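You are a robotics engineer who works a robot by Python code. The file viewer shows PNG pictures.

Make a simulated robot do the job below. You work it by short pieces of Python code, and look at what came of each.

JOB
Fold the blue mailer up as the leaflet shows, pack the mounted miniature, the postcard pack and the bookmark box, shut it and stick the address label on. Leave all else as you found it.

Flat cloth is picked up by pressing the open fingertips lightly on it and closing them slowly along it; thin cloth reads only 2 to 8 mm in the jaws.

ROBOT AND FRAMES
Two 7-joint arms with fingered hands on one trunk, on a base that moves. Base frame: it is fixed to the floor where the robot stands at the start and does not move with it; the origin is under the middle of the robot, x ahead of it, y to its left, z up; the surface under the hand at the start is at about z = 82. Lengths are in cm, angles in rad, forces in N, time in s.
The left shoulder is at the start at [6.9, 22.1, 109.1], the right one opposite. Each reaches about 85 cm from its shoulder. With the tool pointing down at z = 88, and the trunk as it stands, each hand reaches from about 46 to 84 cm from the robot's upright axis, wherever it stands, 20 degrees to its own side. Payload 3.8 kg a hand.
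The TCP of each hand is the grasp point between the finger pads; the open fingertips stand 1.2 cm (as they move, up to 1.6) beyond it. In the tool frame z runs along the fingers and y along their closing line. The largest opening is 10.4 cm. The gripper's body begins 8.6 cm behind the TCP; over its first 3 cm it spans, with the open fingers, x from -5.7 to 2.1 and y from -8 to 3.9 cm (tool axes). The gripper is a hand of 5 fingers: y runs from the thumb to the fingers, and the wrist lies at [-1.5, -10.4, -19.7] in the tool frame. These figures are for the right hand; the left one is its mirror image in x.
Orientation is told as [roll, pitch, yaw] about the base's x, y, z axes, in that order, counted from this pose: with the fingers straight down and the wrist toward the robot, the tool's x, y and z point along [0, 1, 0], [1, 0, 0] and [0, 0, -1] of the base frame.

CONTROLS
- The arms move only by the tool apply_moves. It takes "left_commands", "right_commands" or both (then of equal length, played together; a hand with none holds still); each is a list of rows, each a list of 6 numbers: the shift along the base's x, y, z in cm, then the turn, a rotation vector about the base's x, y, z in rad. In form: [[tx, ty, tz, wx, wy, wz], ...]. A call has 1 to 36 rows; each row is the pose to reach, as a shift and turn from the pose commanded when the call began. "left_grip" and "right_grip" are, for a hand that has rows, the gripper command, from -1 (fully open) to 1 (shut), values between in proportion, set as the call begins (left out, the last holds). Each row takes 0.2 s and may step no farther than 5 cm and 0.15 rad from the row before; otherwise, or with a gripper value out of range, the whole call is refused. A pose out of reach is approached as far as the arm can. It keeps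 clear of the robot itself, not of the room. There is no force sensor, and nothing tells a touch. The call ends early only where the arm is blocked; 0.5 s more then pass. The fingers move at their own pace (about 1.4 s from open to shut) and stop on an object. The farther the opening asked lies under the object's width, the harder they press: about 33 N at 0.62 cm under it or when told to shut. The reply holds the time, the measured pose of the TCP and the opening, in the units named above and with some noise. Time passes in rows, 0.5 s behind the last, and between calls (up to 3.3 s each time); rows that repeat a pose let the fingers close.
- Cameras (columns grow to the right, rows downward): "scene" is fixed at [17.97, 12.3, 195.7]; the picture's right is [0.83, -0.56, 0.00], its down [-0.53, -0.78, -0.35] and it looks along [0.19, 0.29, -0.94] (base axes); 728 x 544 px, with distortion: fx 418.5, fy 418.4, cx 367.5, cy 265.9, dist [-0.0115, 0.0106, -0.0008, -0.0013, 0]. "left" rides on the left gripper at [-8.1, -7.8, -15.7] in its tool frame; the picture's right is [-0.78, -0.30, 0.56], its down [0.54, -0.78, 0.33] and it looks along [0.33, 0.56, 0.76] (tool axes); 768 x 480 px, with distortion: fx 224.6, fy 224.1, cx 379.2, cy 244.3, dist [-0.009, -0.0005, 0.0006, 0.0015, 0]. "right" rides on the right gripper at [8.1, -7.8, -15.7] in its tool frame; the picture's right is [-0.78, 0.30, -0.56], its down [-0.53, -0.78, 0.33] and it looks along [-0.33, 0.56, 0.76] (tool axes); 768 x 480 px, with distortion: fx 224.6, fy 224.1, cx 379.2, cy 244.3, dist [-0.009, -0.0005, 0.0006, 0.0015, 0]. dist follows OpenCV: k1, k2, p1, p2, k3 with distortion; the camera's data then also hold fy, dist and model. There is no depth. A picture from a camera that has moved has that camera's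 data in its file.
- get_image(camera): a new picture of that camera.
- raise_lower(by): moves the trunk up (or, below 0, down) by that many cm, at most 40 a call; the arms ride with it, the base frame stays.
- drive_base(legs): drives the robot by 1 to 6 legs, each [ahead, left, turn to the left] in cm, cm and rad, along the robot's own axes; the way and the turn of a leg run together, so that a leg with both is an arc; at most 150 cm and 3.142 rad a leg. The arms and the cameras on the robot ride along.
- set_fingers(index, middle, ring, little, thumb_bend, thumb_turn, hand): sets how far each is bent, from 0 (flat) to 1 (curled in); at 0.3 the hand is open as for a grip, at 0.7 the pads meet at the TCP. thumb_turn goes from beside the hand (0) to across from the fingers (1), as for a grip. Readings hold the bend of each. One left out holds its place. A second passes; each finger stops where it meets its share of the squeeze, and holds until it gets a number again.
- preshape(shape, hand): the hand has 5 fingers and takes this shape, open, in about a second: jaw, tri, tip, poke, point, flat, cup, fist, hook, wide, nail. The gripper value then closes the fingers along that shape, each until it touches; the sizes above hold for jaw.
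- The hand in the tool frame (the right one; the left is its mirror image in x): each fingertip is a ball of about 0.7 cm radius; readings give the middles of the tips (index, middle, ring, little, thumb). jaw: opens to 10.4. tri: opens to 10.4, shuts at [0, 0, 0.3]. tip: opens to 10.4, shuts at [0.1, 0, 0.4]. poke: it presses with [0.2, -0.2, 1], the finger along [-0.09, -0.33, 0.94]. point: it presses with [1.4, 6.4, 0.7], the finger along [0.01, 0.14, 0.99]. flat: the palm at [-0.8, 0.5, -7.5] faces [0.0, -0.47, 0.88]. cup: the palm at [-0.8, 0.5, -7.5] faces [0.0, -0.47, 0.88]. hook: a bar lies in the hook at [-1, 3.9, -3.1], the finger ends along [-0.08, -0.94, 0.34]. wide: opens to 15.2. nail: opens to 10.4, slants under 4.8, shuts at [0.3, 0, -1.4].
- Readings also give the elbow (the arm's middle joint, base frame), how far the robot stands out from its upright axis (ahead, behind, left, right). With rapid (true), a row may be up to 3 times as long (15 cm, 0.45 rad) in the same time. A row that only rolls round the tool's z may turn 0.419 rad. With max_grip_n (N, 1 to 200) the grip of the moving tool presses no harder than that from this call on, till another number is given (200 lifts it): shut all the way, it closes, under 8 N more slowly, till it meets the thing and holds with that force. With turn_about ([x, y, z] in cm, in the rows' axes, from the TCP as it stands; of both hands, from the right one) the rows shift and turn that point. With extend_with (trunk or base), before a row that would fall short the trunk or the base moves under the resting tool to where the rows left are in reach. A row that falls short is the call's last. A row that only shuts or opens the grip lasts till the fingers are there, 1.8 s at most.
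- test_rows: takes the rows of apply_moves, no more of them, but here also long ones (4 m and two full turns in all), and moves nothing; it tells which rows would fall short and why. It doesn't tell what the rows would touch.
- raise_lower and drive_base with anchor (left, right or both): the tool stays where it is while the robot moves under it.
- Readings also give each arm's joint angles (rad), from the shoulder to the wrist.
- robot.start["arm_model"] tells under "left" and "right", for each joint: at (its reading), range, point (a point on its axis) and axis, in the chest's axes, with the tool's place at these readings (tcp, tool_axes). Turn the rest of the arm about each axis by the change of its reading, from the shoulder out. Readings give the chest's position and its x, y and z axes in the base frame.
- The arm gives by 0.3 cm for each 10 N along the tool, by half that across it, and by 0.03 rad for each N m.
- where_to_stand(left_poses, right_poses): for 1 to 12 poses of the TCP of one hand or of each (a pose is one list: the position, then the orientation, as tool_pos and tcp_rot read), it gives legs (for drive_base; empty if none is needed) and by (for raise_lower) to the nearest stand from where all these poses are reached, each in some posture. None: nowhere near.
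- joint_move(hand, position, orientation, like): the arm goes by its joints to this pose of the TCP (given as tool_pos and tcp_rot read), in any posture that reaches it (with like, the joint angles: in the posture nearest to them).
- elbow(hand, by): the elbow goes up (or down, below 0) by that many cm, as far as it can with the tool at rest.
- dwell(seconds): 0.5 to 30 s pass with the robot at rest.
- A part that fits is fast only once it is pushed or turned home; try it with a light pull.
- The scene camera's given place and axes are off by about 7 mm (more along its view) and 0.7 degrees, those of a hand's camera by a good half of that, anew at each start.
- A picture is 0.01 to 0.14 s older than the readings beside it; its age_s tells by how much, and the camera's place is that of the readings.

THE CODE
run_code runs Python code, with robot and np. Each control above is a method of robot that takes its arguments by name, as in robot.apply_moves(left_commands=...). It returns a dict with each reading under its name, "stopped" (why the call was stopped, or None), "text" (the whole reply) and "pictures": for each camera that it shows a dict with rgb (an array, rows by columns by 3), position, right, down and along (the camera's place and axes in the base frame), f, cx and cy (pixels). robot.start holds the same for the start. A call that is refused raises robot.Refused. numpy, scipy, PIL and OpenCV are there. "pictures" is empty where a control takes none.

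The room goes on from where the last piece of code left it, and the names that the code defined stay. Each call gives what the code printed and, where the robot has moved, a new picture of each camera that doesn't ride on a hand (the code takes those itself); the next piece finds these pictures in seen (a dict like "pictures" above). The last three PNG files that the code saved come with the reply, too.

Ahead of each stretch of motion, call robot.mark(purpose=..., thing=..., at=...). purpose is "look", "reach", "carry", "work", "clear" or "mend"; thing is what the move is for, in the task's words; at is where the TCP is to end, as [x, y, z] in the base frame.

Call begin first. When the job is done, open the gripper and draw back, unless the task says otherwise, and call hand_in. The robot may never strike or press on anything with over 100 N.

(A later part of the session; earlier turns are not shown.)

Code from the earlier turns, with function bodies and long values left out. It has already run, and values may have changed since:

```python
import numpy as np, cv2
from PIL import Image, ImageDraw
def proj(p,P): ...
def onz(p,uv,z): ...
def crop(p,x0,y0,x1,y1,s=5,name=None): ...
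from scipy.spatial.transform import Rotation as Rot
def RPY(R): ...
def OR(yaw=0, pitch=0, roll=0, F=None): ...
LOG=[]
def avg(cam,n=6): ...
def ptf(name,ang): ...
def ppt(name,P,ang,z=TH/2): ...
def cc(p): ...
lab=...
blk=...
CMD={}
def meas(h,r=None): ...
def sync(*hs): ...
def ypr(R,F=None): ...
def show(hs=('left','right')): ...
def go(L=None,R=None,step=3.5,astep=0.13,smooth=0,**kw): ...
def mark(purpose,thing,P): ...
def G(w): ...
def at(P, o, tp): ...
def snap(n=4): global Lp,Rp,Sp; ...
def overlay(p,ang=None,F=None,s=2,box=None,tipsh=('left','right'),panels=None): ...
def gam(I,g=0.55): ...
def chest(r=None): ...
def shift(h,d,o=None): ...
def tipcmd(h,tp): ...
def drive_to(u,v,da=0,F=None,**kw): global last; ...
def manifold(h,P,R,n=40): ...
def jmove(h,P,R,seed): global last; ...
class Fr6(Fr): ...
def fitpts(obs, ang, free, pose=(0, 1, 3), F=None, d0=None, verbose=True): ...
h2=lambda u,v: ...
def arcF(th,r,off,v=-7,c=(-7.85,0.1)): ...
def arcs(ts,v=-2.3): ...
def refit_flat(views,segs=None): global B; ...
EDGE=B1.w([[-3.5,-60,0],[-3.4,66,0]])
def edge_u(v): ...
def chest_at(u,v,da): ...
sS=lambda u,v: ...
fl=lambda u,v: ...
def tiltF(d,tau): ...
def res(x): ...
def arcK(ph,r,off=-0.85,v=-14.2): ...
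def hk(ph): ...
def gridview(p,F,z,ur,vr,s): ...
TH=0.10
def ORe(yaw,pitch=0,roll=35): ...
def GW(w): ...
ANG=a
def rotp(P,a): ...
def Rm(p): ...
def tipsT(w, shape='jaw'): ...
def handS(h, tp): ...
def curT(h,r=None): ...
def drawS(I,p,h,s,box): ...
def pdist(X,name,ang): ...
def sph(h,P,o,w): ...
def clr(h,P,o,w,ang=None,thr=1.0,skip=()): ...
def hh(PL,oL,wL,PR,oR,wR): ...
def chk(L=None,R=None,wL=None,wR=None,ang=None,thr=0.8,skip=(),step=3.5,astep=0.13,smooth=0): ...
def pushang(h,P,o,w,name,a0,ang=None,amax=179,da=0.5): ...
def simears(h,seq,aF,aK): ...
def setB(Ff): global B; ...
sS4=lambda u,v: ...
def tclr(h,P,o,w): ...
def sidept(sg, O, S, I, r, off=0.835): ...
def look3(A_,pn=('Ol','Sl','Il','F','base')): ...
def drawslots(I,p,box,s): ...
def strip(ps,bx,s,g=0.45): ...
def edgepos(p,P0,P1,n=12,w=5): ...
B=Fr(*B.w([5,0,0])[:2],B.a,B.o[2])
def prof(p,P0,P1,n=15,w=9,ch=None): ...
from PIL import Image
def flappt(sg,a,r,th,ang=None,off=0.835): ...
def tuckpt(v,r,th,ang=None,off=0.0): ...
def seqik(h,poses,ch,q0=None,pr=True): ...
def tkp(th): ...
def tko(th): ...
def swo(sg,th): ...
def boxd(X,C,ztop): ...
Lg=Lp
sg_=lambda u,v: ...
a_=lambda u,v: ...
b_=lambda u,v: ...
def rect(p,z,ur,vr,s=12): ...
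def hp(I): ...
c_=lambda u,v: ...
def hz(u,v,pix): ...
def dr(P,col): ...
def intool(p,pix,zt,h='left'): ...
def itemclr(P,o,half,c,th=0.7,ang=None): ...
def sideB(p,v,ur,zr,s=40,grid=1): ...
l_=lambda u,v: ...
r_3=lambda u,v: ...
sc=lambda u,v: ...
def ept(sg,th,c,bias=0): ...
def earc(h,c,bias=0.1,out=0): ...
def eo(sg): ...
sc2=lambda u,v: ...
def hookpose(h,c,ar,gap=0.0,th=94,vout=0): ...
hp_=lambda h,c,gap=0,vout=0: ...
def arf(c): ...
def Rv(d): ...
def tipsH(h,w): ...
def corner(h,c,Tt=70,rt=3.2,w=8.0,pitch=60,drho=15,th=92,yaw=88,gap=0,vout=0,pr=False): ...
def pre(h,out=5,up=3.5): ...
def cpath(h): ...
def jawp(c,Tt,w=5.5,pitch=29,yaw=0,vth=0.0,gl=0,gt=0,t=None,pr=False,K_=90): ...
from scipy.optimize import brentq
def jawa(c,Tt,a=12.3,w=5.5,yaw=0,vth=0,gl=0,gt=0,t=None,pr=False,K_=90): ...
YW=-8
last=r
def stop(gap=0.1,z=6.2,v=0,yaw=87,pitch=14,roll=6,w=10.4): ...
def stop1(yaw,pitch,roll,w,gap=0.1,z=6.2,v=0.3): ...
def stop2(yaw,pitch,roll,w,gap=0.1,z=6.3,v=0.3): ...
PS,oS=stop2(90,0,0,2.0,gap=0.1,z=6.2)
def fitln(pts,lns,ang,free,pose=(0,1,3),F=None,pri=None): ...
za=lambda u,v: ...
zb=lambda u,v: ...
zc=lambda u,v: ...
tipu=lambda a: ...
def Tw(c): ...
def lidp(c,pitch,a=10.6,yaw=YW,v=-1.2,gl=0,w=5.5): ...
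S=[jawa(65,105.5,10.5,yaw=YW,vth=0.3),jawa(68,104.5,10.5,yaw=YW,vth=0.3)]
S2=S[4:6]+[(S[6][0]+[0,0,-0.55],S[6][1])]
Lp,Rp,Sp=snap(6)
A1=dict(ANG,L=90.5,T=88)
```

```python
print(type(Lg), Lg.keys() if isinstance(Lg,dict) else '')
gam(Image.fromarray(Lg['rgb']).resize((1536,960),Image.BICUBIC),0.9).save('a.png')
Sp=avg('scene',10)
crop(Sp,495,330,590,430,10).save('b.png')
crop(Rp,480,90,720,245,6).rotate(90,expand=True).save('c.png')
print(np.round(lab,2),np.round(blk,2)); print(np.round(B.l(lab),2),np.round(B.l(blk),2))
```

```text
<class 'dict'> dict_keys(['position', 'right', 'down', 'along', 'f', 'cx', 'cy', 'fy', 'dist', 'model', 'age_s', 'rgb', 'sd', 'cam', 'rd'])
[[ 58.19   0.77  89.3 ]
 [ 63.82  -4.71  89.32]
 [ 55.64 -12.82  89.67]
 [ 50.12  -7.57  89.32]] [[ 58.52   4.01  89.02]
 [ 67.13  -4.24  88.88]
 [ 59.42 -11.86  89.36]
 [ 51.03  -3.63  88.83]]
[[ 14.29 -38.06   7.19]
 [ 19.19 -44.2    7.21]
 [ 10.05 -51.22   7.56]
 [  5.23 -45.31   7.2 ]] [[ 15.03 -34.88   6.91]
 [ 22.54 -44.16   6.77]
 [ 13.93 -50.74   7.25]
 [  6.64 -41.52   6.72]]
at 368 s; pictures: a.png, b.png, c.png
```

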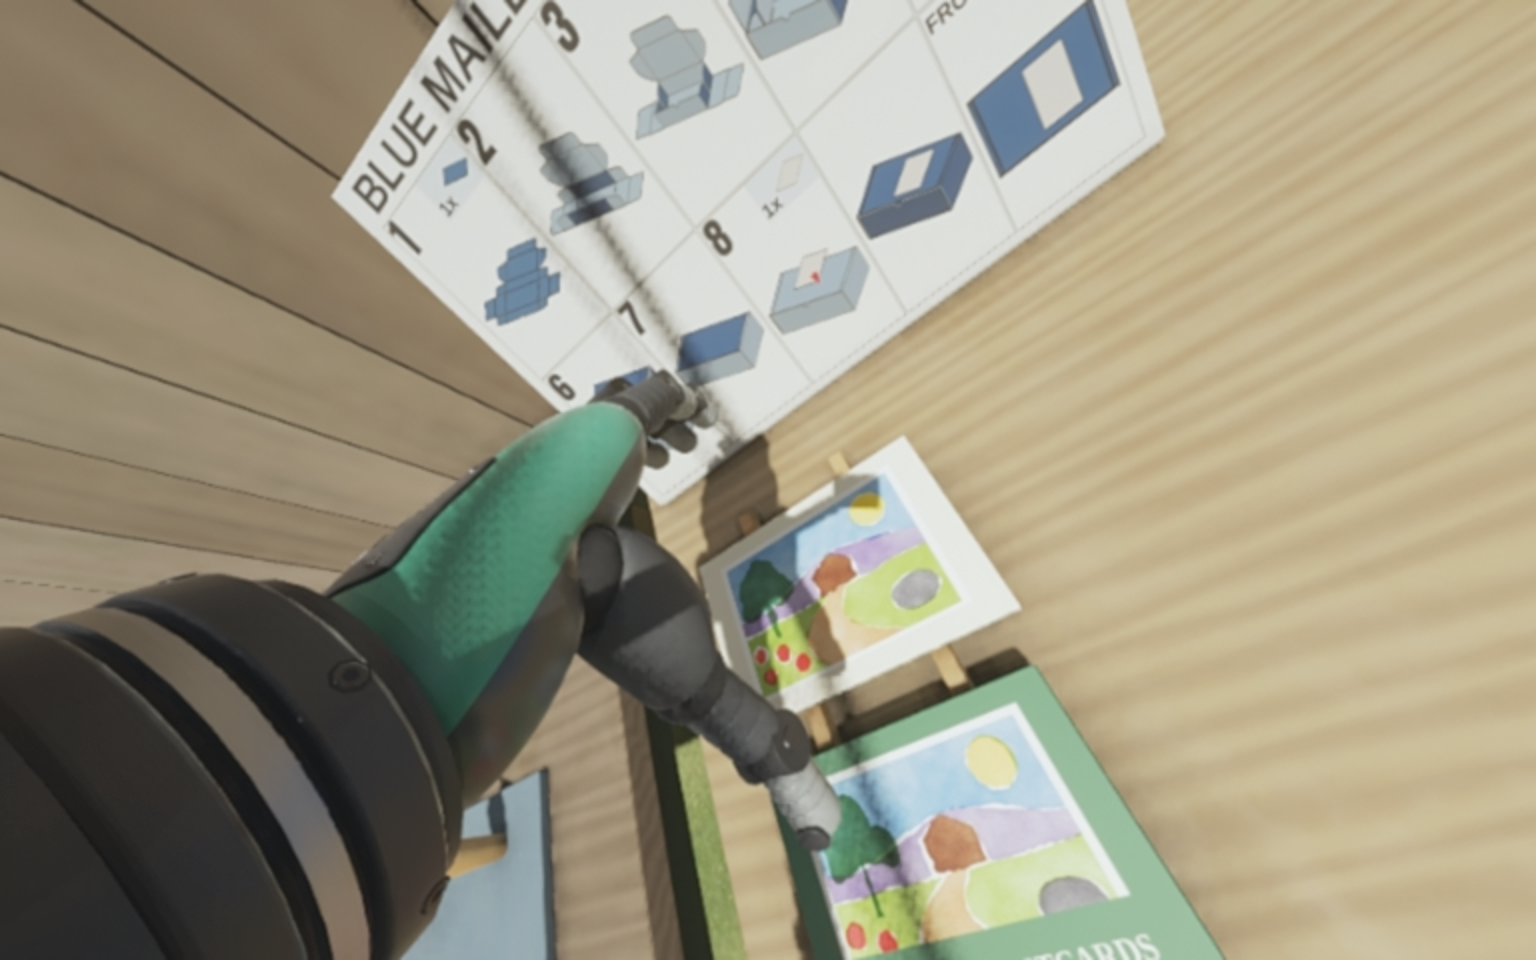

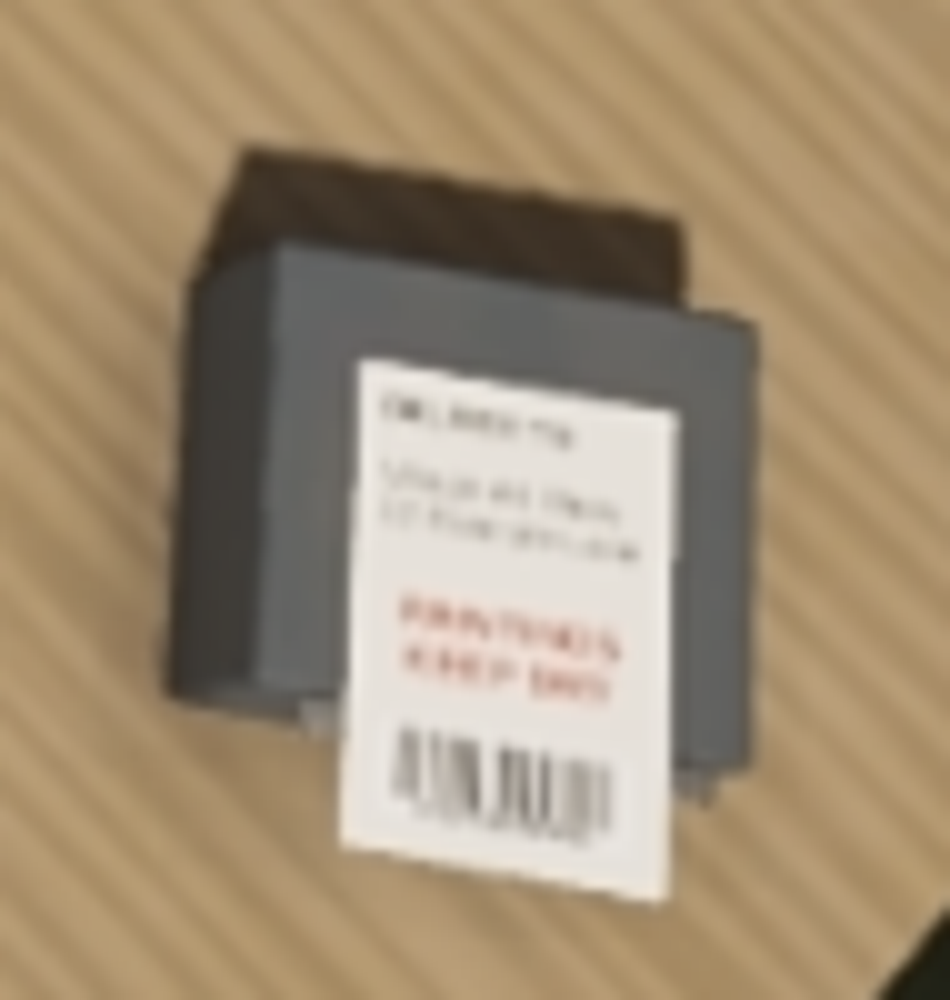

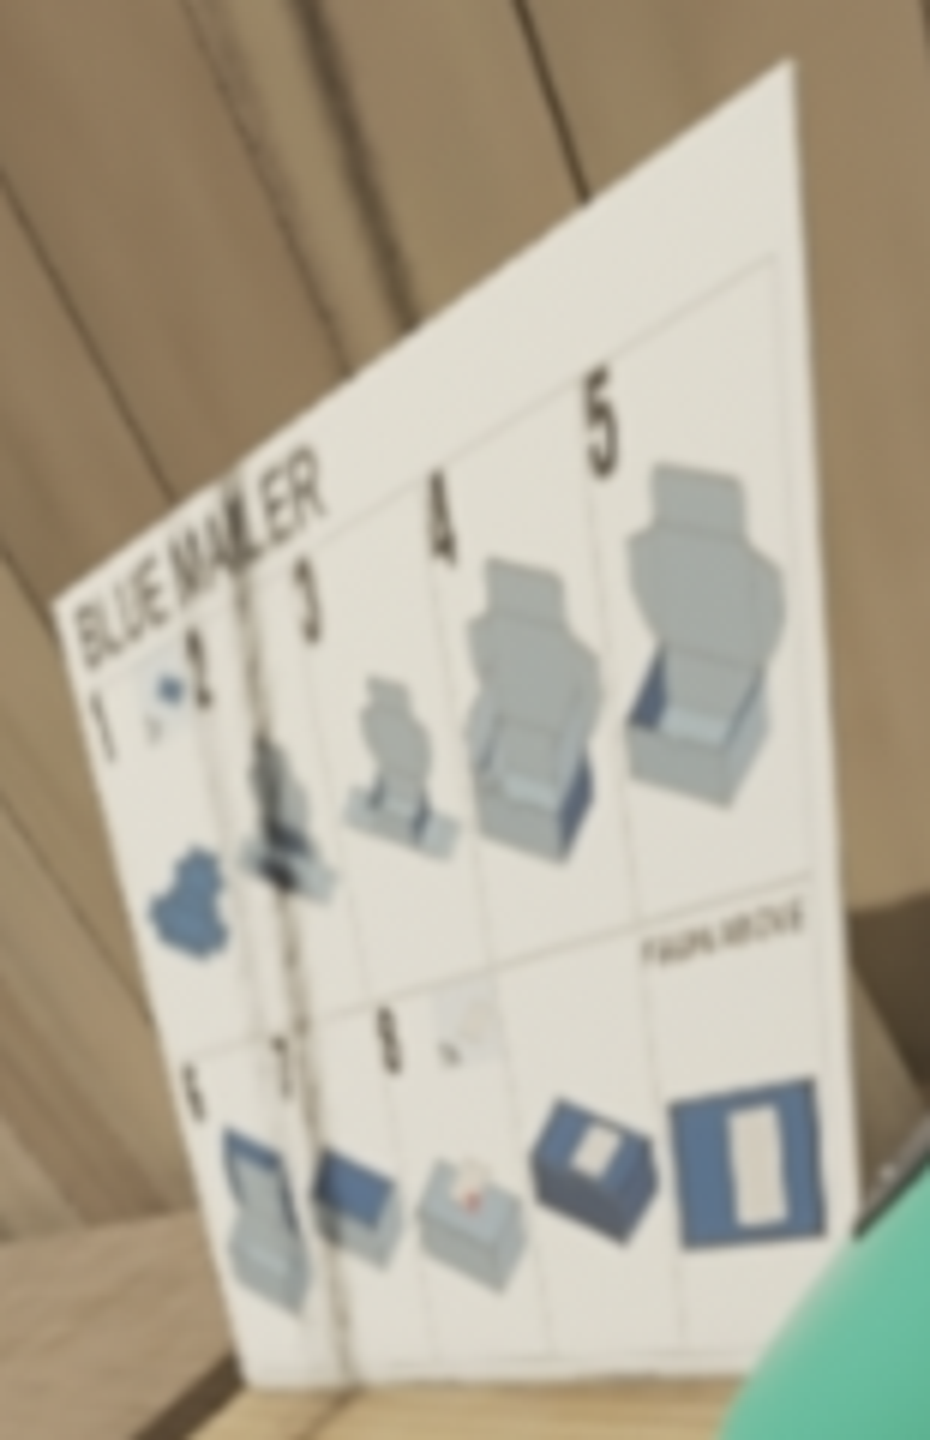

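```python
import cv2
def relpos(box,labp):
    H=cv2.getPerspectiveTransform(np.float32(box),np.float32([[7.9,12.33],[7.9,-12.33],[-7.9,-12.33],[-7.9,12.33]]))
    q=cv2.perspectiveTransform(np.float32([labp]),H)[0]; print(np.round(q,2).tolist(),'centre',np.round(q.mean(0),2))
relpos([(968,103),(1094,-3),(1119,88),(1002,178)],[(1021,71),(1060,38),(1084,101),(1046,129)])
relpos([(668,1100),(815,1078),(826,1236),(683,1250)],[(727,1110),(777,1102),(788,1221),(738,1227)])
Lw=[shift('left',[0,0,1.5]),(np.array([-6,3,15.]),OR(-15,8,0))]
Rw=[shift('right',[1.0,-0.5,1.2]),(np.array([9,-8,15.]),OR(85,10,-5))]
mark('clear','blue mailer',Lw[-1][0])
r=go(L=Lw,R=Rw,step=[1.0,3.0],astep=0.12,smooth=4)
show()
Lp,Rp,Sp=snap(6)
A1=dict(ANG,L=90.5,T=88)
gam(overlay(Lp,A1,s=2,panels=['L','F','Or']),0.7).save('a.png'); gam(overlay(Rp,A1,s=2,panels=['L','K','Ol','Or']),0.7).save('b.png'); gam(crop(Sp,320,230,450,360,8),0.6).save('c.png')
```

```text
[[6.190000057220459, 2.1500000953674316], [6.260000228881836, -5.489999771118164], [-5.679999828338623, -6.079999923706055], [-5.429999828338623, 1.659999966621399]] centre [ 0.33 -1.94]
[[6.039999961853027, 2.4200000762939453], [6.119999885559082, -5.949999809265137], [-5.960000038146973, -6.25], [-6.050000190734863, 2.299999952316284]] centre [ 0.04 -1.87]
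["left joints allow a turn about the tool's z of: [4.189, -1.047]", "right joints allow a turn about the tool's z of: [0.698, -0.524]"]
left: tcp [-6.12  2.96 15.16] ypr [-15.2   8.   -0.3] dev [-0.12 -0.04  0.16] [-0.006  0.001 -0.005] w 5.48 idx [-3.07  1.48 15.34] mid [-2.6   3.11 15.3 ] thumb [-9.45  3.87 14.37]
   bend [0.49, 0.49, 0.49, 0.49, 0.49, 1.0] q [0.311, 0.288, -0.901, 2.087, -0.131, -1.461, 0.787] elbow [-32.  36.  22.]
right: tcp [ 9.33 -7.96 15.19] ypr [84.9 10.  -5.2] dev [0.33 0.04 0.19] [ 0.    -0.003 -0.001] w 1.97 idx [ 8.88 -6.14 15.07] mid [10.56 -6.25 15.17] thumb [ 9.2  -9.69 14.6 ]
   bend [0.62, 0.62, 0.62, 0.62, 0.63, 1.0] q [1.21, 0.597, -1.379, 1.03, -1.014, 1.063, 1.682] elbow [-23. -30.  40.]
at 369 s; pictures: scene, a.png, b.png, c.png
```

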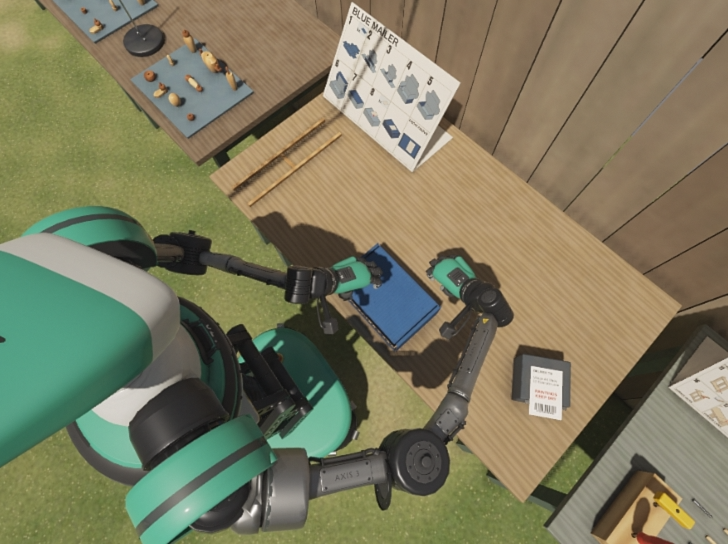

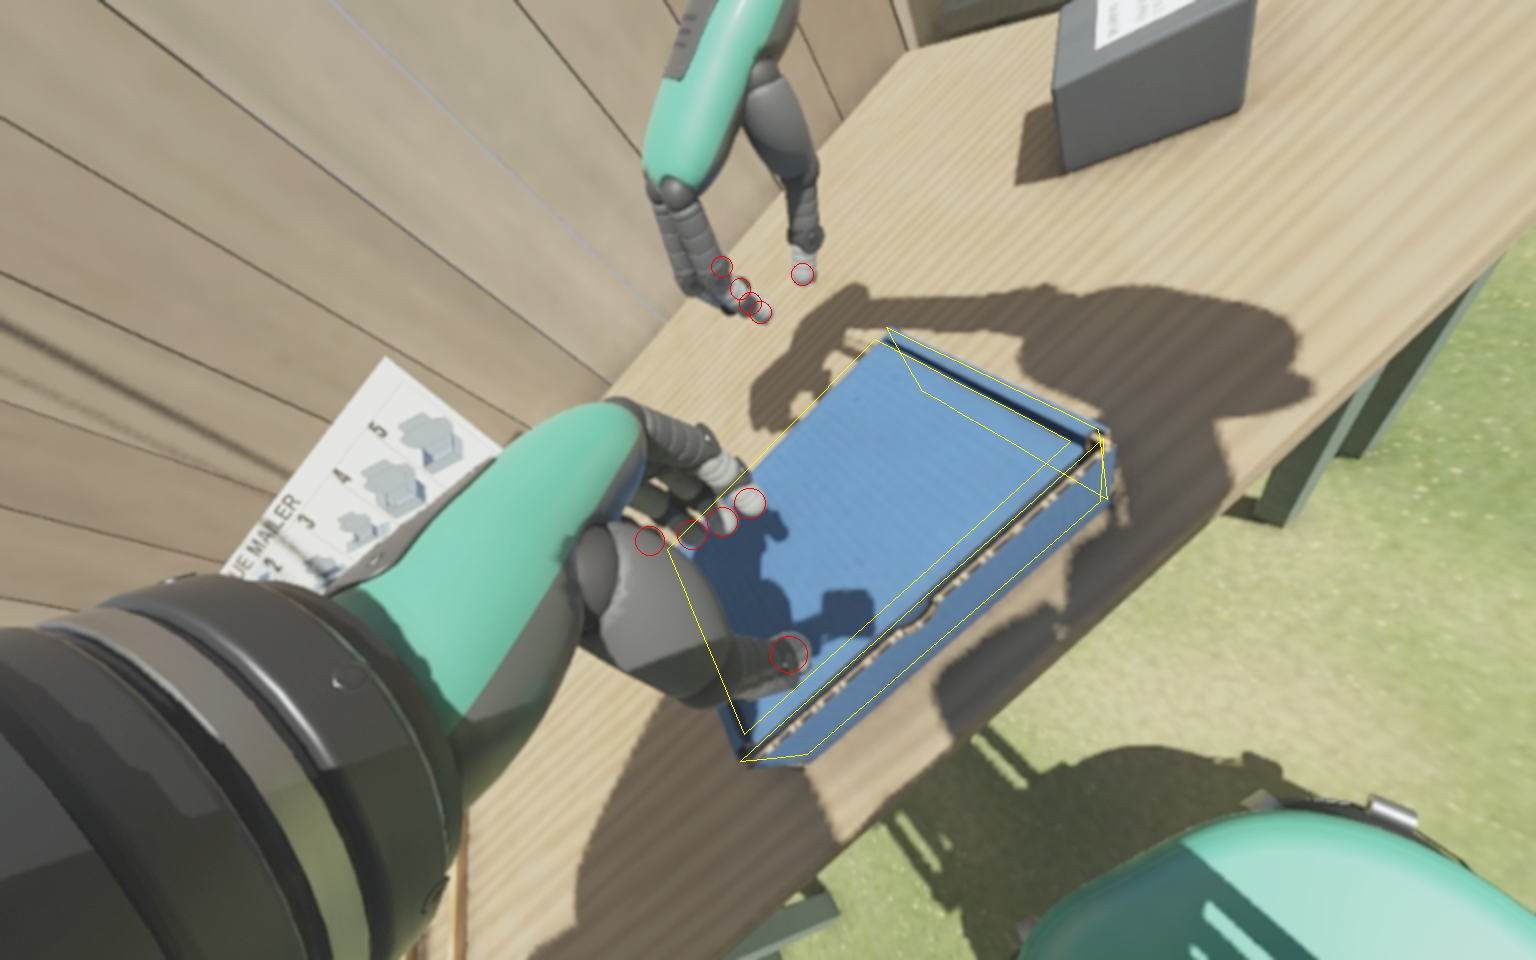

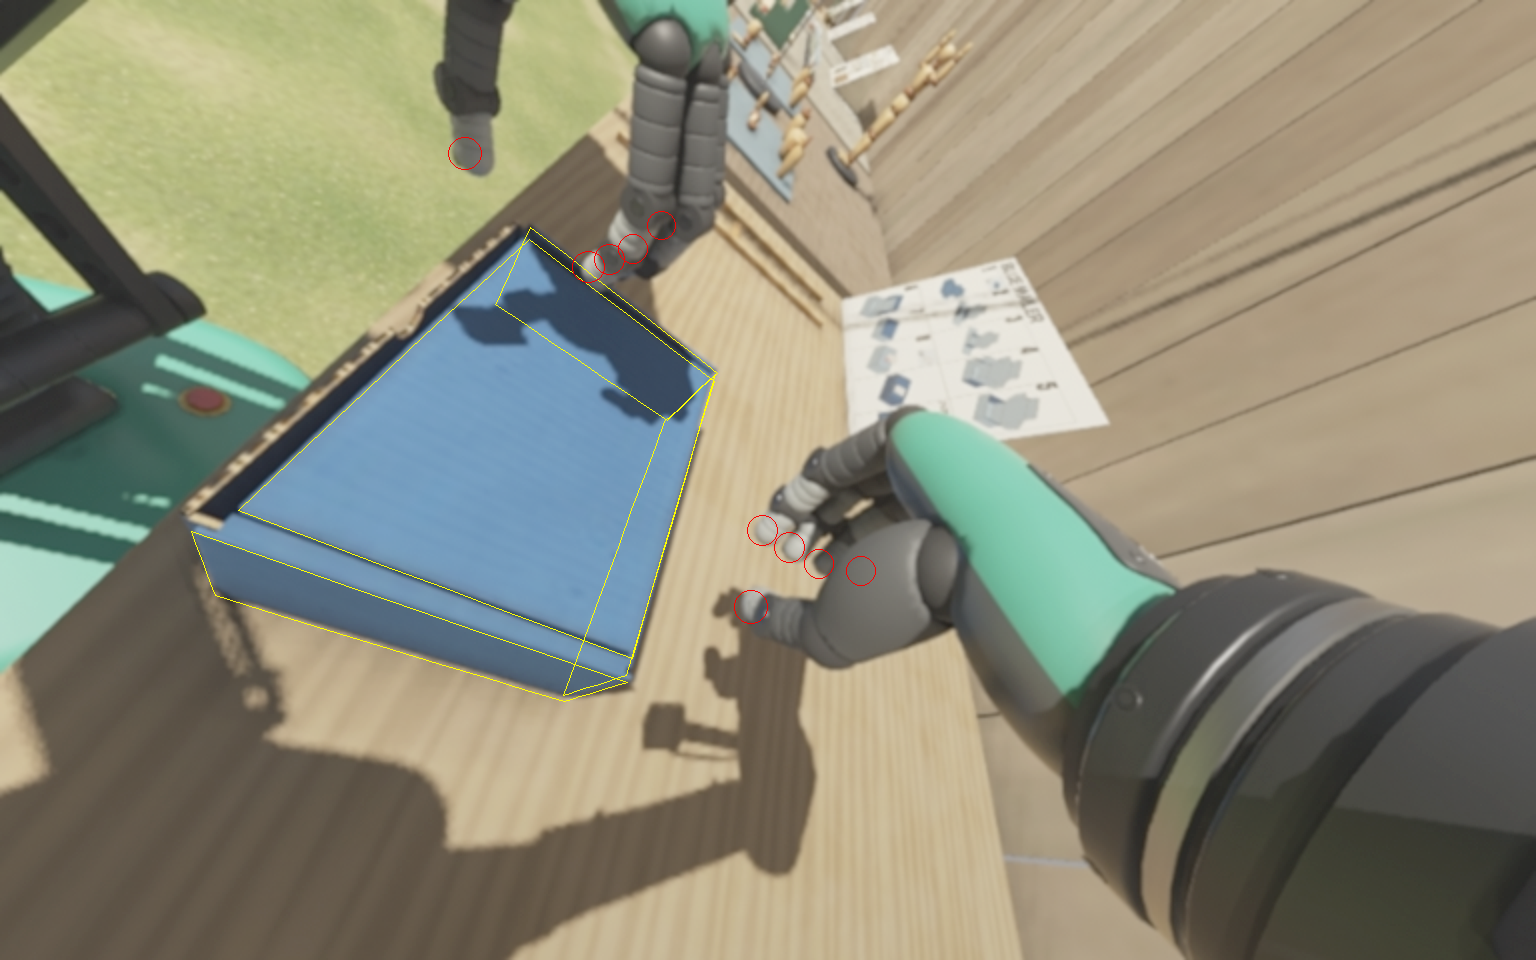

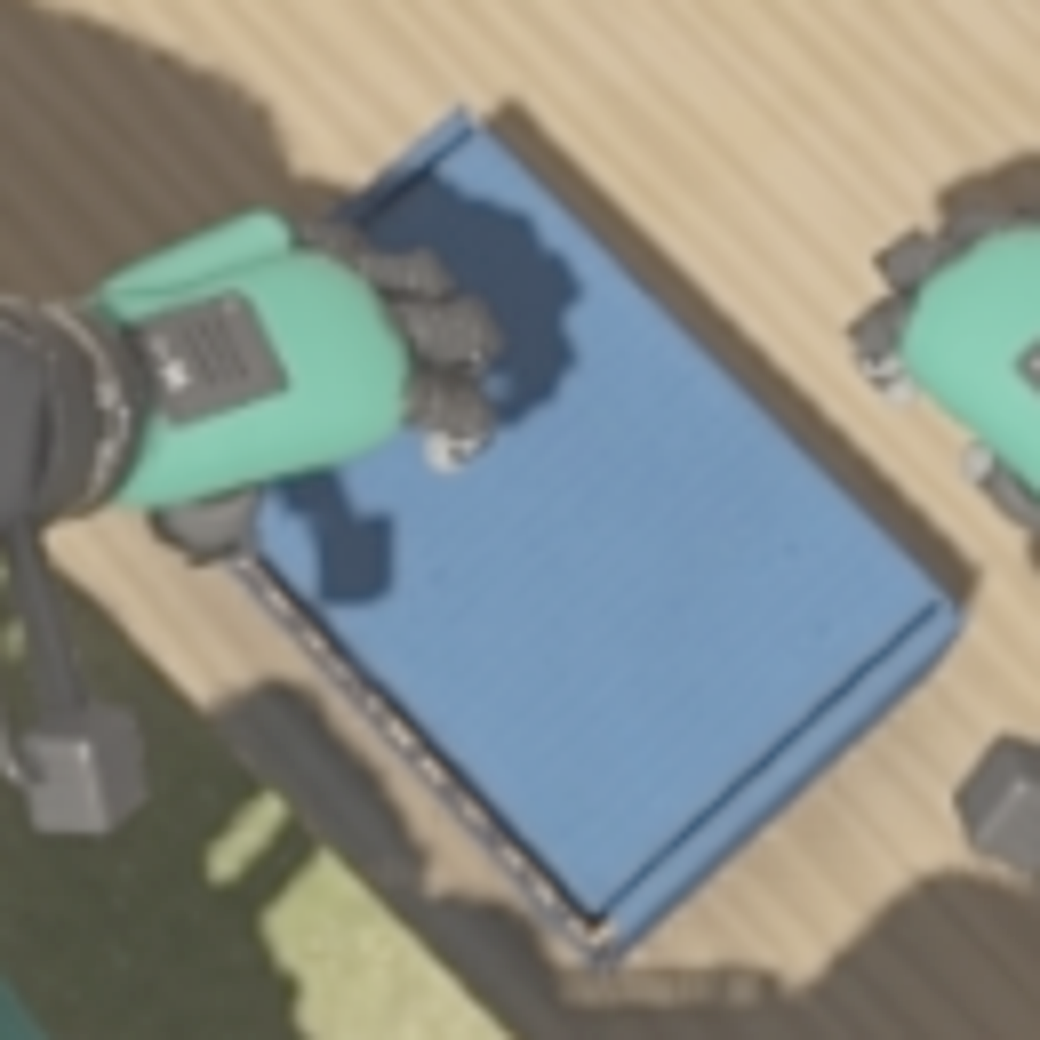

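```python
ANG.update(L=90.5,T=88,F=84.5)
print(np.round(handS('right',tipsT(0.1)),2))
print(np.round(B.l(EDGE),1))
# table corner
print(np.round(B.l(onz(cc(Sp),np.array([[528,500],[682,306],[450,417]]),82.0)),1))
zs=lambda u,v:(495+(u+.5)/10-.5,330+(v+.5)/10-.5)
lp=[zs(359,358),zs(679,412),zs(667,904),zs(339,845)]
for z in (88.8,89.3): print(z,np.round(B.l(onz(cc(Sp),np.array(lp),z)),2).tolist())
print('blk top',np.round(B.l(onz(cc(Sp),np.array([zs(277,240),zs(758,322),zs(750,770),zs(250,682)]),89.1)),2).tolist())
print('blk bottom',np.round(B.l(onz(cc(Sp),np.array([zs(192,280),zs(165,695)]),82.0)),2).tolist())
print('bar',np.round(B.l(onz(cc(Sp),np.array([zs(303,730),zs(712,805)]),88.8)),2).tolist())
```

```text
[[  1.1    3.    -6.9    1.     0.  ]
 [  1.02   3.17  -5.59   0.95   0.  ]
 [  0.94   3.35  -4.29   0.9    0.  ]
 [  0.86   3.52  -2.98   0.85   0.  ]
 [  0.81   3.09  -2.24   0.82   0.  ]
 [  0.76   2.66  -1.49   0.78   0.  ]
 [  0.7    2.23  -0.74   0.75   0.  ]
 [  0.67   1.73  -0.36   0.73   0.  ]
 [  0.63   1.24   0.02   0.72   0.  ]
 [  0.6    0.75   0.4    0.7    0.5 ]
 [ -0.9    3.    -6.8    1.     1.  ]
 [ -0.93   3.2   -5.5    0.95   1.  ]
 [ -0.96   3.4   -4.2    0.9    1.  ]
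 [ -0.99   3.6   -2.9    0.85   1.  ]
 [ -1.02   3.16  -2.17   0.82   1.  ]
 [ -1.04   2.71  -1.44   0.78   1.  ]
 [ -1.06   2.27  -0.7    0.75   1.  ]
 [ -1.07   1.77  -0.34   0.73   1.  ]
 [ -1.09   1.26   0.03   0.72   1.  ]
 [ -1.1    0.75   0.4    0.7    1.5 ]
 [ -2.9    3.    -7.1    1.     2.  ]
 [ -2.87   3.24  -5.81   0.95   2.  ]
 [ -2.84   3.49  -4.52   0.9    2.  ]
 [ -2.81   3.73  -3.24   0.85   2.  ]
 [ -2.78   3.29  -2.52   0.82   2.  ]
 [ -2.76   2.85  -1.8    0.78   2.  ]
 [ -2.74   2.41  -1.08   0.75   2.  ]
 [ -2.73   1.89  -0.72   0.73   2.  ]
 [ -2.71   1.37  -0.36   0.72   2.  ]
 [ -2.7    0.85   0.     0.7    2.5 ]
 [ -4.7    3.    -7.8    1.     3.  ]
 [ -4.62   3.1   -6.65   0.95   3.  ]
 [ -4.54   3.2   -5.49   0.9    3.  ]
 [ -4.47   3.31  -4.34   0.85   3.  ]
 [ -4.41   2.95  -3.65   0.82   3.  ]
 [ -4.36   2.59  -2.97   0.78   3.  ]
 [ -4.3    2.23  -2.29   0.75   3.  ]
 [ -4.27   1.84  -1.93   0.73   3.  ]
 [ -4.23   1.44  -1.57   0.72   3.  ]
 [ -4.2    1.05  -1.21   0.7    3.5 ]
 [  0.2   -3.4   -9.     1.8    4.  ]
 [  0.17  -3.27  -7.53   1.68   4.  ]
 [  0.14  -3.15  -6.07   1.57   4.  ]
 [  0.11  -3.02  -4.6    1.45   4.  ]
 [  0.09  -2.73  -3.65   1.27   4.  ]
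 [  0.07  -2.43  -2.7    1.08   4.  ]
 [  0.05  -2.14  -1.75   0.9    4.  ]
 [  0.03  -1.71  -1.07   0.83   4.  ]
 [  0.02  -1.28  -0.38   0.77   4.  ]
 [  0.    -0.85   0.3    0.7    4.5 ]
 [  0.6    1.8   -8.4    1.5    5.  ]
 [  0.6   -0.4   -9.7    1.62   5.  ]
 [  0.6   -2.6  -11.     1.74   5.  ]
 [  0.6   -4.8  -12.3    1.86   5.  ]
 [ -1.8    1.8   -8.4    1.5    5.  ]
 [ -1.8   -0.4   -9.7    1.62   5.  ]
 [ -1.8   -2.6  -11.     1.74   5.  ]
 [ -1.8   -4.8  -12.3    1.86   5.  ]
 [ -4.2    1.8   -8.4    1.5    5.  ]
 [ -4.2   -0.4   -9.7    1.62   5.  ]
 [ -4.2   -2.6  -11.     1.74   5.  ]
 [ -4.2   -4.8  -12.3    1.86   5.  ]
 [ -1.5   -6.6  -14.     3.2    6.  ]
 [ -1.5   -8.5  -16.8    3.4    6.  ]
 [ -1.5  -10.4  -19.7    4.     6.  ]
 [  8.1   -7.8  -16.6    2.     7.  ]
 [  5.    -8.   -16.6    0.9    7.  ]]
[[ -9.3 -59.2   0. ]
 [-14.5  66.7   0. ]]
[[ -8.1 -59.3  -0.1]
 [ 60.4 -56.1  -0.1]
 [ -8.7 -33.7  -0.1]]
88.8 [[13.96, -37.69, 6.69], [18.9, -43.84, 6.69], [9.7, -51.03, 6.69], [4.86, -44.95, 6.69]]
89.3 [[13.78, -37.61, 7.19], [18.69, -43.74, 7.19], [9.54, -50.89, 7.19], [4.72, -44.84, 7.19]]
blk top [[14.53, -34.35, 6.99], [21.96, -43.68, 6.99], [13.47, -50.33, 6.99], [6.01, -40.98, 6.99]]
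blk bottom [[14.66, -34.43, -0.11], [6.17, -41.06, -0.11]]
bar [[6.21, -42.63, 6.69], [12.26, -50.31, 6.69]]
at 369 s; pictures: none, as the robot has not moved
```

```python
LAB=np.array([[13.85,-37.64],[18.78,-43.78],[9.6,-50.95],[4.78,-44.88]]); BLK=np.array([[14.6,-34.4],[21.96,-43.68],[13.47,-50.33],[6.08,-41.0]])
dL=(LAB[0]+LAB[1]-LAB[2]-LAB[3])/2; print(np.linalg.norm(dL)); dL/=np.linalg.norm(dL); yL=np.degrees(np.arctan2(dL[1],dL[0])); nearM=(LAB[2]+LAB[3])/2; print(yL,nearM)
PIT=68
def pick(back=0,up=0,pit=PIT,inn=1.2,z=7.1): return at([*(nearM+dL*(inn-back)),z+up],OR(yL,pit,0),[0,0,0.35])
def place(up=0,pit=PIT): 
    s=np.radians(90-pit); return at([5.8-10.4*np.cos(s),-1.9,7.75+10.4*np.sin(s)+up],OR(0,pit,0),[0,0,0.35])
pose6=lambda P,o:[float(v) for v in np.r_[B.w(P),RPY(o)]]
pressL=(np.array([4.5,-1.9,9.0]),OR(-60,20,0))
r=robot.where_to_stand(right_poses=[pose6(*pick(6,1)),pose6(*pick()),pose6(*pick(2,10)),pose6(*place(5)),pose6(*place())],left_poses=[pose6(*pressL),pose6(np.array([-4,-1.9,9.]),pressL[1])])
print(r['text'])
r=robot.where_to_stand(right_poses=[pose6(*pick(6,1)),pose6(*pick())]); print(r['text'])
print(last['robot x, y, heading'],B.l([*last['robot x, y, heading'][:2],0]),np.degrees(last['robot x, y, heading'][2]-B.a))
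print(np.round(B.l(onz(cc(Sp),np.array([[548,527],[712,325]]),82.0)),1))
print([ (k,last[k]) for k in last if 'trunk' in k or 'stands' in k])
```

```text
11.626592364059213
38.29423466351091 [  7.19  -47.915]
legs: [[0.0, -22.5, 0.0]]
by: -20.0
legs: [[7.5, -7.5, 0.0]]
by: -30.0
[-7.34, 39.53, 0.044] [-45.822   8.659 -82.11 ] -4.725159238620016
[[ -8.9 -66.1  -0.1]
 [ 61.9 -64.6  -0.1]]
[('trunk travel left (down, up)', [-37.8, 7.9]), ('stands out', [61.9, 37.8, 36.0, 43.0])]
at 369 s; pictures: scene
```

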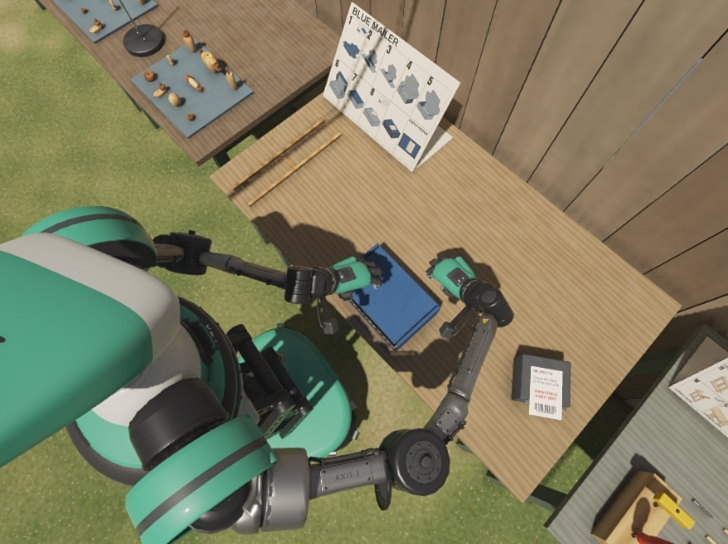

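```python
seen_=set()
for r in LOG:
    if 'chest position' in r:
        c=B.l(r['chest position']); a=B.l([*r['robot x, y, heading'][:2],0]); k=(round(c[2]/2)*2,round(a[0]/3)*3,round(a[1]/6)*6)
        if k not in seen_: seen_.add(k); print(np.round(c,1),np.round(a[:2],1),round(np.degrees(r['robot x, y, heading'][2]-B.a)),round(edge_u(a[1])-a[0],1),np.round(np.array(r['chest axes'])[0],2))
def chz(u,v,z,da=-4.7):
    Rz=Rot.from_euler('z',B.a+np.radians(da)).as_matrix(); return B.w([u,v,z]),Rz
for u,v,z in ((-47.7,-14,29),(-49,-20,33),(-53,-22,31),(-50,-26,36.5)):
    print('stand',u,v,z); ch=chz(u,v,z)
    seqik('right',[('now',np.array([9.3+u+45.8,-8+v-8.7,15.2]),CMD['right'][1]),('pre',)+pick(7,4),('pick',)+pick(),('lift',)+pick(2,9),('over',)+place(6),('place',)+place()],ch)
    seqik('left',[('now',np.array([-6+u+45.8,3+v-8.7,15.2]),CMD['left'][1]),('wait',np.array([0,10,18.]),pressL[1]),('press',)+pressL,('press2',np.array([-4,-1.9,9.]),pressL[1])],ch)
```

```text
[-45.5  -5.   38.3] [-44.7  -4.9] 6 33.2 [ 0.97  0.23 -0.09]
[-64.   -1.5  38.4] [-63.5  -1.9] 3 51.8 [ 0.98  0.17 -0.09]
[-49.5  -6.   38.4] [-48.8  -5.9] 11 37.3 [ 0.94  0.32 -0.09]
[-47.   -5.5  30.3] [-48.8  -5.9] 11 37.3 [ 0.93  0.31 -0.17]
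[-55.4  -5.1  30.1] [-57.4  -5.5] 6 45.9 [ 0.96  0.23 -0.17]
[-57.4  -5.2  36.3] [-57.4  -5.5] 6 45.9 [ 0.97  0.23 -0.11]
[-45.7   8.6  36.5] [-45.8   8.7] -5 33.7 [ 0.99  0.04 -0.1 ]
[-48.5   8.8  48.6] [-45.8   8.7] -5 33.7 [ 1.    0.04 -0.02]
stand -47.7 -14 29
  now        e 0.0 q [ 1.53  0.78 -1.39  1.34 -0.96  1.21  2.03] elbow [-24. -57.  29.]
  pre        e 0.0 q [ 0.48  1.43 -0.95  1.57  0.66  0.94  0.69] elbow [-43. -65.  24.]
  pick       e 0.0 q [ 0.57  1.16 -0.97  1.41  0.52  0.85  0.71] elbow [-39. -63.  18.]
  lift       e 0.0 q [ 0.61  1.37 -0.9   1.62  0.58  0.75  0.8 ] elbow [-42. -65.  23.]
  over       e 0.0 q [ 0.33 -0.08 -1.25  1.92  1.79  1.22 -2.02] elbow [-35. -32.   2.]
  place      e 0.0 q [ 0.22 -0.04 -1.24  1.82  1.64  1.16 -1.85] elbow [-38. -33.   1.]
  now        e 0.0 q [ 1.73  0.53 -1.56  2.27  0.95 -1.55  1.58] elbow [-15.  18.  33.]
  wait       e 0.0 q [ 1.25  1.61 -1.15  1.97  2.28 -0.88 -0.81] elbow [-38.  37.  30.]
  press      e 0.0 q [ 0.63  1.08 -0.61  1.93  1.63 -0.85 -0.46] elbow [-29.  32.  18.]
  press2     e 0.0 q [ 0.39  1.41 -0.51  2.26  1.68 -0.61 -0.36] elbow [-35.  36.  24.]
stand -49 -20 33
  now        e 0.0 q [ 1.43  0.78 -1.36  1.35 -1.01  1.17  2.  ] elbow [-26. -63.  30.]
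  pre        e 0.0 q [ 0.19  1.2  -0.6   1.61  0.47  0.79  0.67] elbow [-44. -69.  22.]
  pick       e 0.0 q [ 0.4   0.94 -0.74  1.39  0.3   0.75  0.71] elbow [-39. -65.  16.]
  lift       e 0.0 q [ 0.37  1.15 -0.64  1.65  0.4   0.61  0.77] elbow [-42. -69.  21.]
  over       e 0.0 q [ 0.33 -0.23 -1.27  1.61  1.68  1.22 -1.85] elbow [-36. -34.   7.]
  place      e 0.0 q [ 0.31 -0.2  -1.31  1.48  1.61  1.24 -1.67] elbow [-37. -34.   7.]
  now        e 0.0 q [ 0.47  0.02 -0.78  2.28 -0.12 -1.96  0.58] elbow [-28.  -1.   8.]
  wait       e 0.0 q [ 1.09  1.63 -1.11  1.8   2.43 -0.92 -1.09] elbow [-39.  31.  34.]
  press      e 0.0 q [ 0.36  0.99 -0.3   1.8   1.67 -0.98 -0.73] elbow [-33.  25.  18.]
  press2     e 0.0 q [-0.14  1.01  0.11  2.13  1.62 -0.96 -0.66] elbow [-40.  27.  18.]
stand -53 -22 31
  now        e 0.0 q [ 1.48  0.78 -1.38  1.35 -0.99  1.19  2.01] elbow [-30. -65.  29.]
  pre        e 0.0 q [ 0.31  1.08 -0.59  1.56  0.29  0.68  0.82] elbow [-46. -70.  17.]
  pick       e 0.0 q [ 0.51  0.83 -0.73  1.31  0.16  0.68  0.82] elbow [-40. -65.  14.]
  lift       e 0.0 q [ 0.52  1.02 -0.67  1.57  0.21  0.53  0.93] elbow [-42. -69.  18.]
  over       e 0.0 q [ 0.62 -0.28 -1.34  1.46 -1.22 -1.34  1.35] elbow [-34. -35.   9.]
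  place      e 0.0 q [ 0.57 -0.26 -1.4   1.34 -1.29 -1.34  1.51] elbow [-35. -35.   8.]
  now        e 0.0 q [ 0.34 -0.22 -0.69  2.28 -0.36 -1.96  0.29] elbow [-36.  -9.   5.]
  wait       e 0.0 q [ 0.4   1.2  -0.06  1.59  1.99 -1.28 -0.89] elbow [-38.  26.  22.]
  press      e 0.0 q [ 0.52  0.89 -0.3   1.61  1.65 -1.12 -0.79] elbow [-33.  21.  16.]
  press2     e 0.0 q [ 0.08  1.04 -0.01  1.97  1.7  -1.02 -0.7 ] elbow [-41.  24.  17.]
stand -50 -26 36.5
  now        e 0.0 q [ 1.37  0.78 -1.37  1.34 -1.02  1.13  1.95] elbow [-27. -69.  33.]
  pre        e 0.0 q [ 0.11  0.95 -0.48  1.61  0.21  0.67  0.71] elbow [-45. -72.  19.]
  pick       e 0.0 q [ 0.34  0.72 -0.64  1.34  0.1   0.69  0.71] elbow [-39. -67.  16.]
  lift       e 0.0 q [ 0.29  0.92 -0.55  1.65  0.17  0.51  0.79] elbow [-42. -71.  19.]
  over       e 2.0 q [ 0.57 -0.35 -1.46  1.26  1.85  1.41 -1.66] elbow [-32. -37.  15.]
  place      e 2.7 q [ 0.53 -0.35 -1.52  1.09  1.81  1.41 -1.5 ] elbow [-33. -37.  14.]
  now        e 0.0 q [ 0.57  0.23 -0.92  2.28  0.05 -1.86  0.83] elbow [-27.  -1.  13.]
  wait       e 0.0 q [ 1.09  1.6  -1.2   1.6   2.54 -1.01 -1.32] elbow [-40.  25.  37.]
  press      e 0.0 q [ 0.26  0.9  -0.13  1.63  1.7  -1.1  -0.95] elbow [-35.  18.  20.]
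  press2     e 0.0 q [-0.2   0.89  0.23  1.96  1.68 -1.1  -0.9 ] elbow [-43.  19.  19.]
at 369 s; pictures: none, as the robot has not moved
```

```python
a0=B.l([*last['robot x, y, heading'][:2],0])[:2]; ST=np.array([-49.5,-15.5]); DZ=17.5
off=np.r_[a0-ST,DZ]
Pp,op=pick(8,5); WAIT=(np.array([1,10,19.]),OR(-55,25,0))
Lw=[(WAIT[0]+off,WAIT[1])]; Rw=[(Pp+off,op)]
print(Lw[0][0],Rw[0][0])
r=go(L=Lw,R=Rw,test=True,step=4.5,astep=0.14)
chk(L=Lw,R=Rw,step=4.5,astep=0.14,thr=2)
ch=chz(-48,-15.5,31)
seqik('right',[('pre',Pp,op),('pick',)+pick(),('lift',)+pick(2,9),('over',)+place(6),('place',)+place()],ch,q0=[0.4,1.3,-0.8,1.6,0.6,0.9,0.7])
```

```text
[ 4.678 34.159 36.5  ] [  5.277 -28.171  29.731]
9 rows: every row is in reach
left fingertips at the last pose, as now bent (base frame): [[41.3, 68.4, 119.8], [42.6, 69.5, 119.8], [43.7, 70.7, 120.2], [44.7, 72.0, 121.3], [37.5, 73.5, 116.9]]
right fingertips at the last pose, as now bent (base frame): [[48.4, 10.6, 113.5], [49.6, 9.4, 113.5], [50.5, 8.1, 113.6], [50.8, 6.2, 114.3], [47.8, 9.2, 110.3]]
 0 L[-4.8  6.5 17.4]  []  R[  8.6 -10.2  16.6]  []   
 1 L[-3.6  9.9 19.8]  []  R[  8.2 -12.5  18.3]  []   
 2 L[-2.4 13.4 22.2]  []  R[  7.8 -14.7  19.9]  []   
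 3 L[-1.3 16.8 24.6]  []  R[  7.3 -17.   21.5]  []   
 4 L[-0.1 20.3 26.9]  []  R[  6.9 -19.2  23.2]  []   
 5 L[ 1.1 23.8 29.3]  []  R[  6.5 -21.4  24.8]  []   
 6 L[ 2.3 27.2 31.7]  []  R[  6.1 -23.7  26.5]  []   
 7 L[ 3.5 30.7 34.1]  []  R[  5.7 -25.9  28.1]  []   
 8 L[ 4.7 34.2 36.5]  []  R[  5.3 -28.2  29.7]  []   
left [ 0.31  1.06  0.09  1.82  1.79 -1.16 -0.65]
right [ 0.27  1.16 -0.5   1.45  0.25  0.84  0.95]
  pre        e 0.0 q [ 0.32  1.41 -0.8   1.6   0.65  0.93  0.67] elbow [-44. -67.  25.]
  pick       e 0.0 q [ 0.49  1.08 -0.87  1.38  0.43  0.83  0.71] elbow [-39. -63.  18.]
  lift       e 0.0 q [ 0.48  1.3  -0.78  1.62  0.53  0.72  0.78] elbow [-42. -66.  23.]
  over       e 0.0 q [ 0.34 -0.1  -1.27  1.83 -1.39 -1.23  1.19] elbow [-35. -33.   4.]
  place      e 0.0 q [ 0.32 -0.05 -1.31  1.72 -1.46 -1.25  1.37] elbow [-36. -34.   4.]
at 369 s; pictures: scene
```

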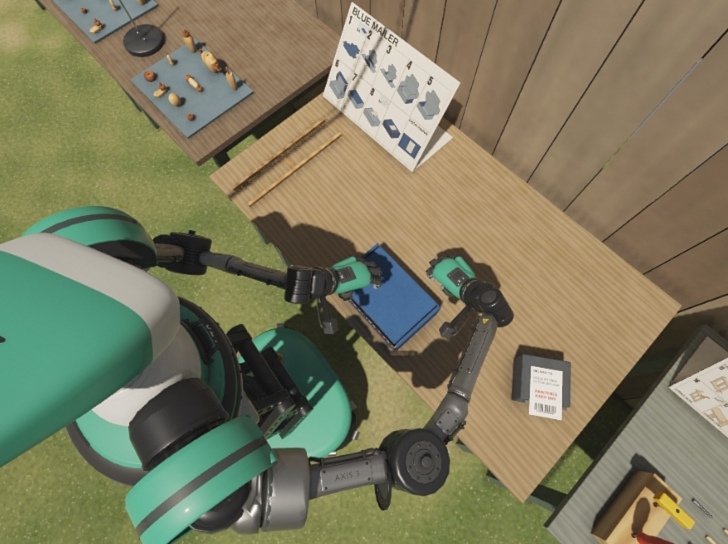

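```python
mark('reach','address label',Pp)
r=go(L=Lw,R=Rw,step=4.5,astep=0.14,right_grip=G(4.0),left_grip=G(1.0))
r=drive_to(ST[0],ST[1],np.degrees(last['robot x, y, heading'][2]-B.a))
show()
print(B.l(meas('right')[0])[2]-DZ, B.l(meas('left')[0])[2]-DZ)
r=robot.raise_lower(by=-DZ); last=r; LOG.append(r); print(r['stopped'],B.l(chest()[0])); sync(); show()
Lp,Rp,Sp=snap(6)
def ovl(p,s=2,box=None,polys=()):
    I=overlay(p,None,s=s,box=box); d=ImageDraw.Draw(I); box=box or (0,0,0,0)
    for P in polys:
        P=np.array(list(P)+[P[0]])
        for i in range(len(P)-1):
            uv=proj(cc(p),B.w(np.linspace(P[i],P[i+1],8)))
            if uv.min()>-5e3: d.line([((u-box[0]+.5)*s-.5,(v-box[1]+.5)*s-.5) for u,v in uv],fill=(255,0,255))
    return I
LZ=7.1; L3=np.c_[LAB,[LZ]*4]
ovl(Rp,polys=[L3,np.c_[BLK,[6.95]*4],np.c_[BLK,[-0.1]*4]]).save('b.png')
```

```text
["left joints allow a turn about the tool's z of: [2.443, -3.316]", "right joints allow a turn about the tool's z of: [3.84, -4.363]"]
drive [ -1.686 -24.38 ] 0.0 None [-49.113 -15.408] -4.553271900080769
left: tcp [ 1.14  9.91 36.67] ypr [-54.9  25.   -0.4] dev [0. 0. 0.] [0. 0. 0.] w 0.8 idx [ 1.4   8.45 36.73] mid [ 2.76  9.48 36.86] thumb [ 0.54 10.74 35.85]
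   bend [0.66, 0.66, 0.66, 0.66, 0.67, 1.0] q [0.325, 1.1, 0.042, 1.819, 1.824, -1.127, -0.646] elbow [-37.  32.  37.]
right: tcp [  1.47 -52.07  29.96] ypr [37.3 67.8  0.7] dev [0. 0. 0.] [0. 0. 0.] w 3.99 idx [  2.19 -50.68  32.33] mid [  3.29 -52.1   32.35] thumb [  0.88 -52.56  27.25]
   bend [0.54, 0.54, 0.54, 0.55, 0.55, 1.0] q [0.295, 1.173, -0.531, 1.45, 0.279, 0.836, 0.934] elbow [-46. -64.  37.]
12.459637665854629 19.169637665854637
None [-47.825 -15.501  30.65 ]
left: tcp [ 1.03  9.96 19.32] ypr [-54.9  25.3  -0.1] dev [0. 0. 0.] [0. 0. 0.] w 0.8 idx [ 1.29  8.51 19.38] mid [ 2.64  9.54 19.52] thumb [ 0.43 10.79 18.49]
   bend [0.66, 0.66, 0.66, 0.66, 0.67, 1.0] q [0.312, 0.941, 0.34, 1.977, 1.712, -1.306, -0.56] elbow [-35.  30.  14.]
right: tcp [  1.51 -52.09  12.71] ypr [37.3 67.7  0.7] dev [0. 0. 0.] [0. 0. 0.] w 3.99 idx [  2.25 -50.69  15.08] mid [  3.34 -52.12  15.09] thumb [  0.93 -52.58  10.  ]
   bend [0.54, 0.54, 0.54, 0.55, 0.55, 1.0] q [0.063, 1.281, -0.218, 1.642, 0.38, 0.815, 0.857] elbow [-46. -66.  21.]
at 378 s; pictures: scene, b.png
```

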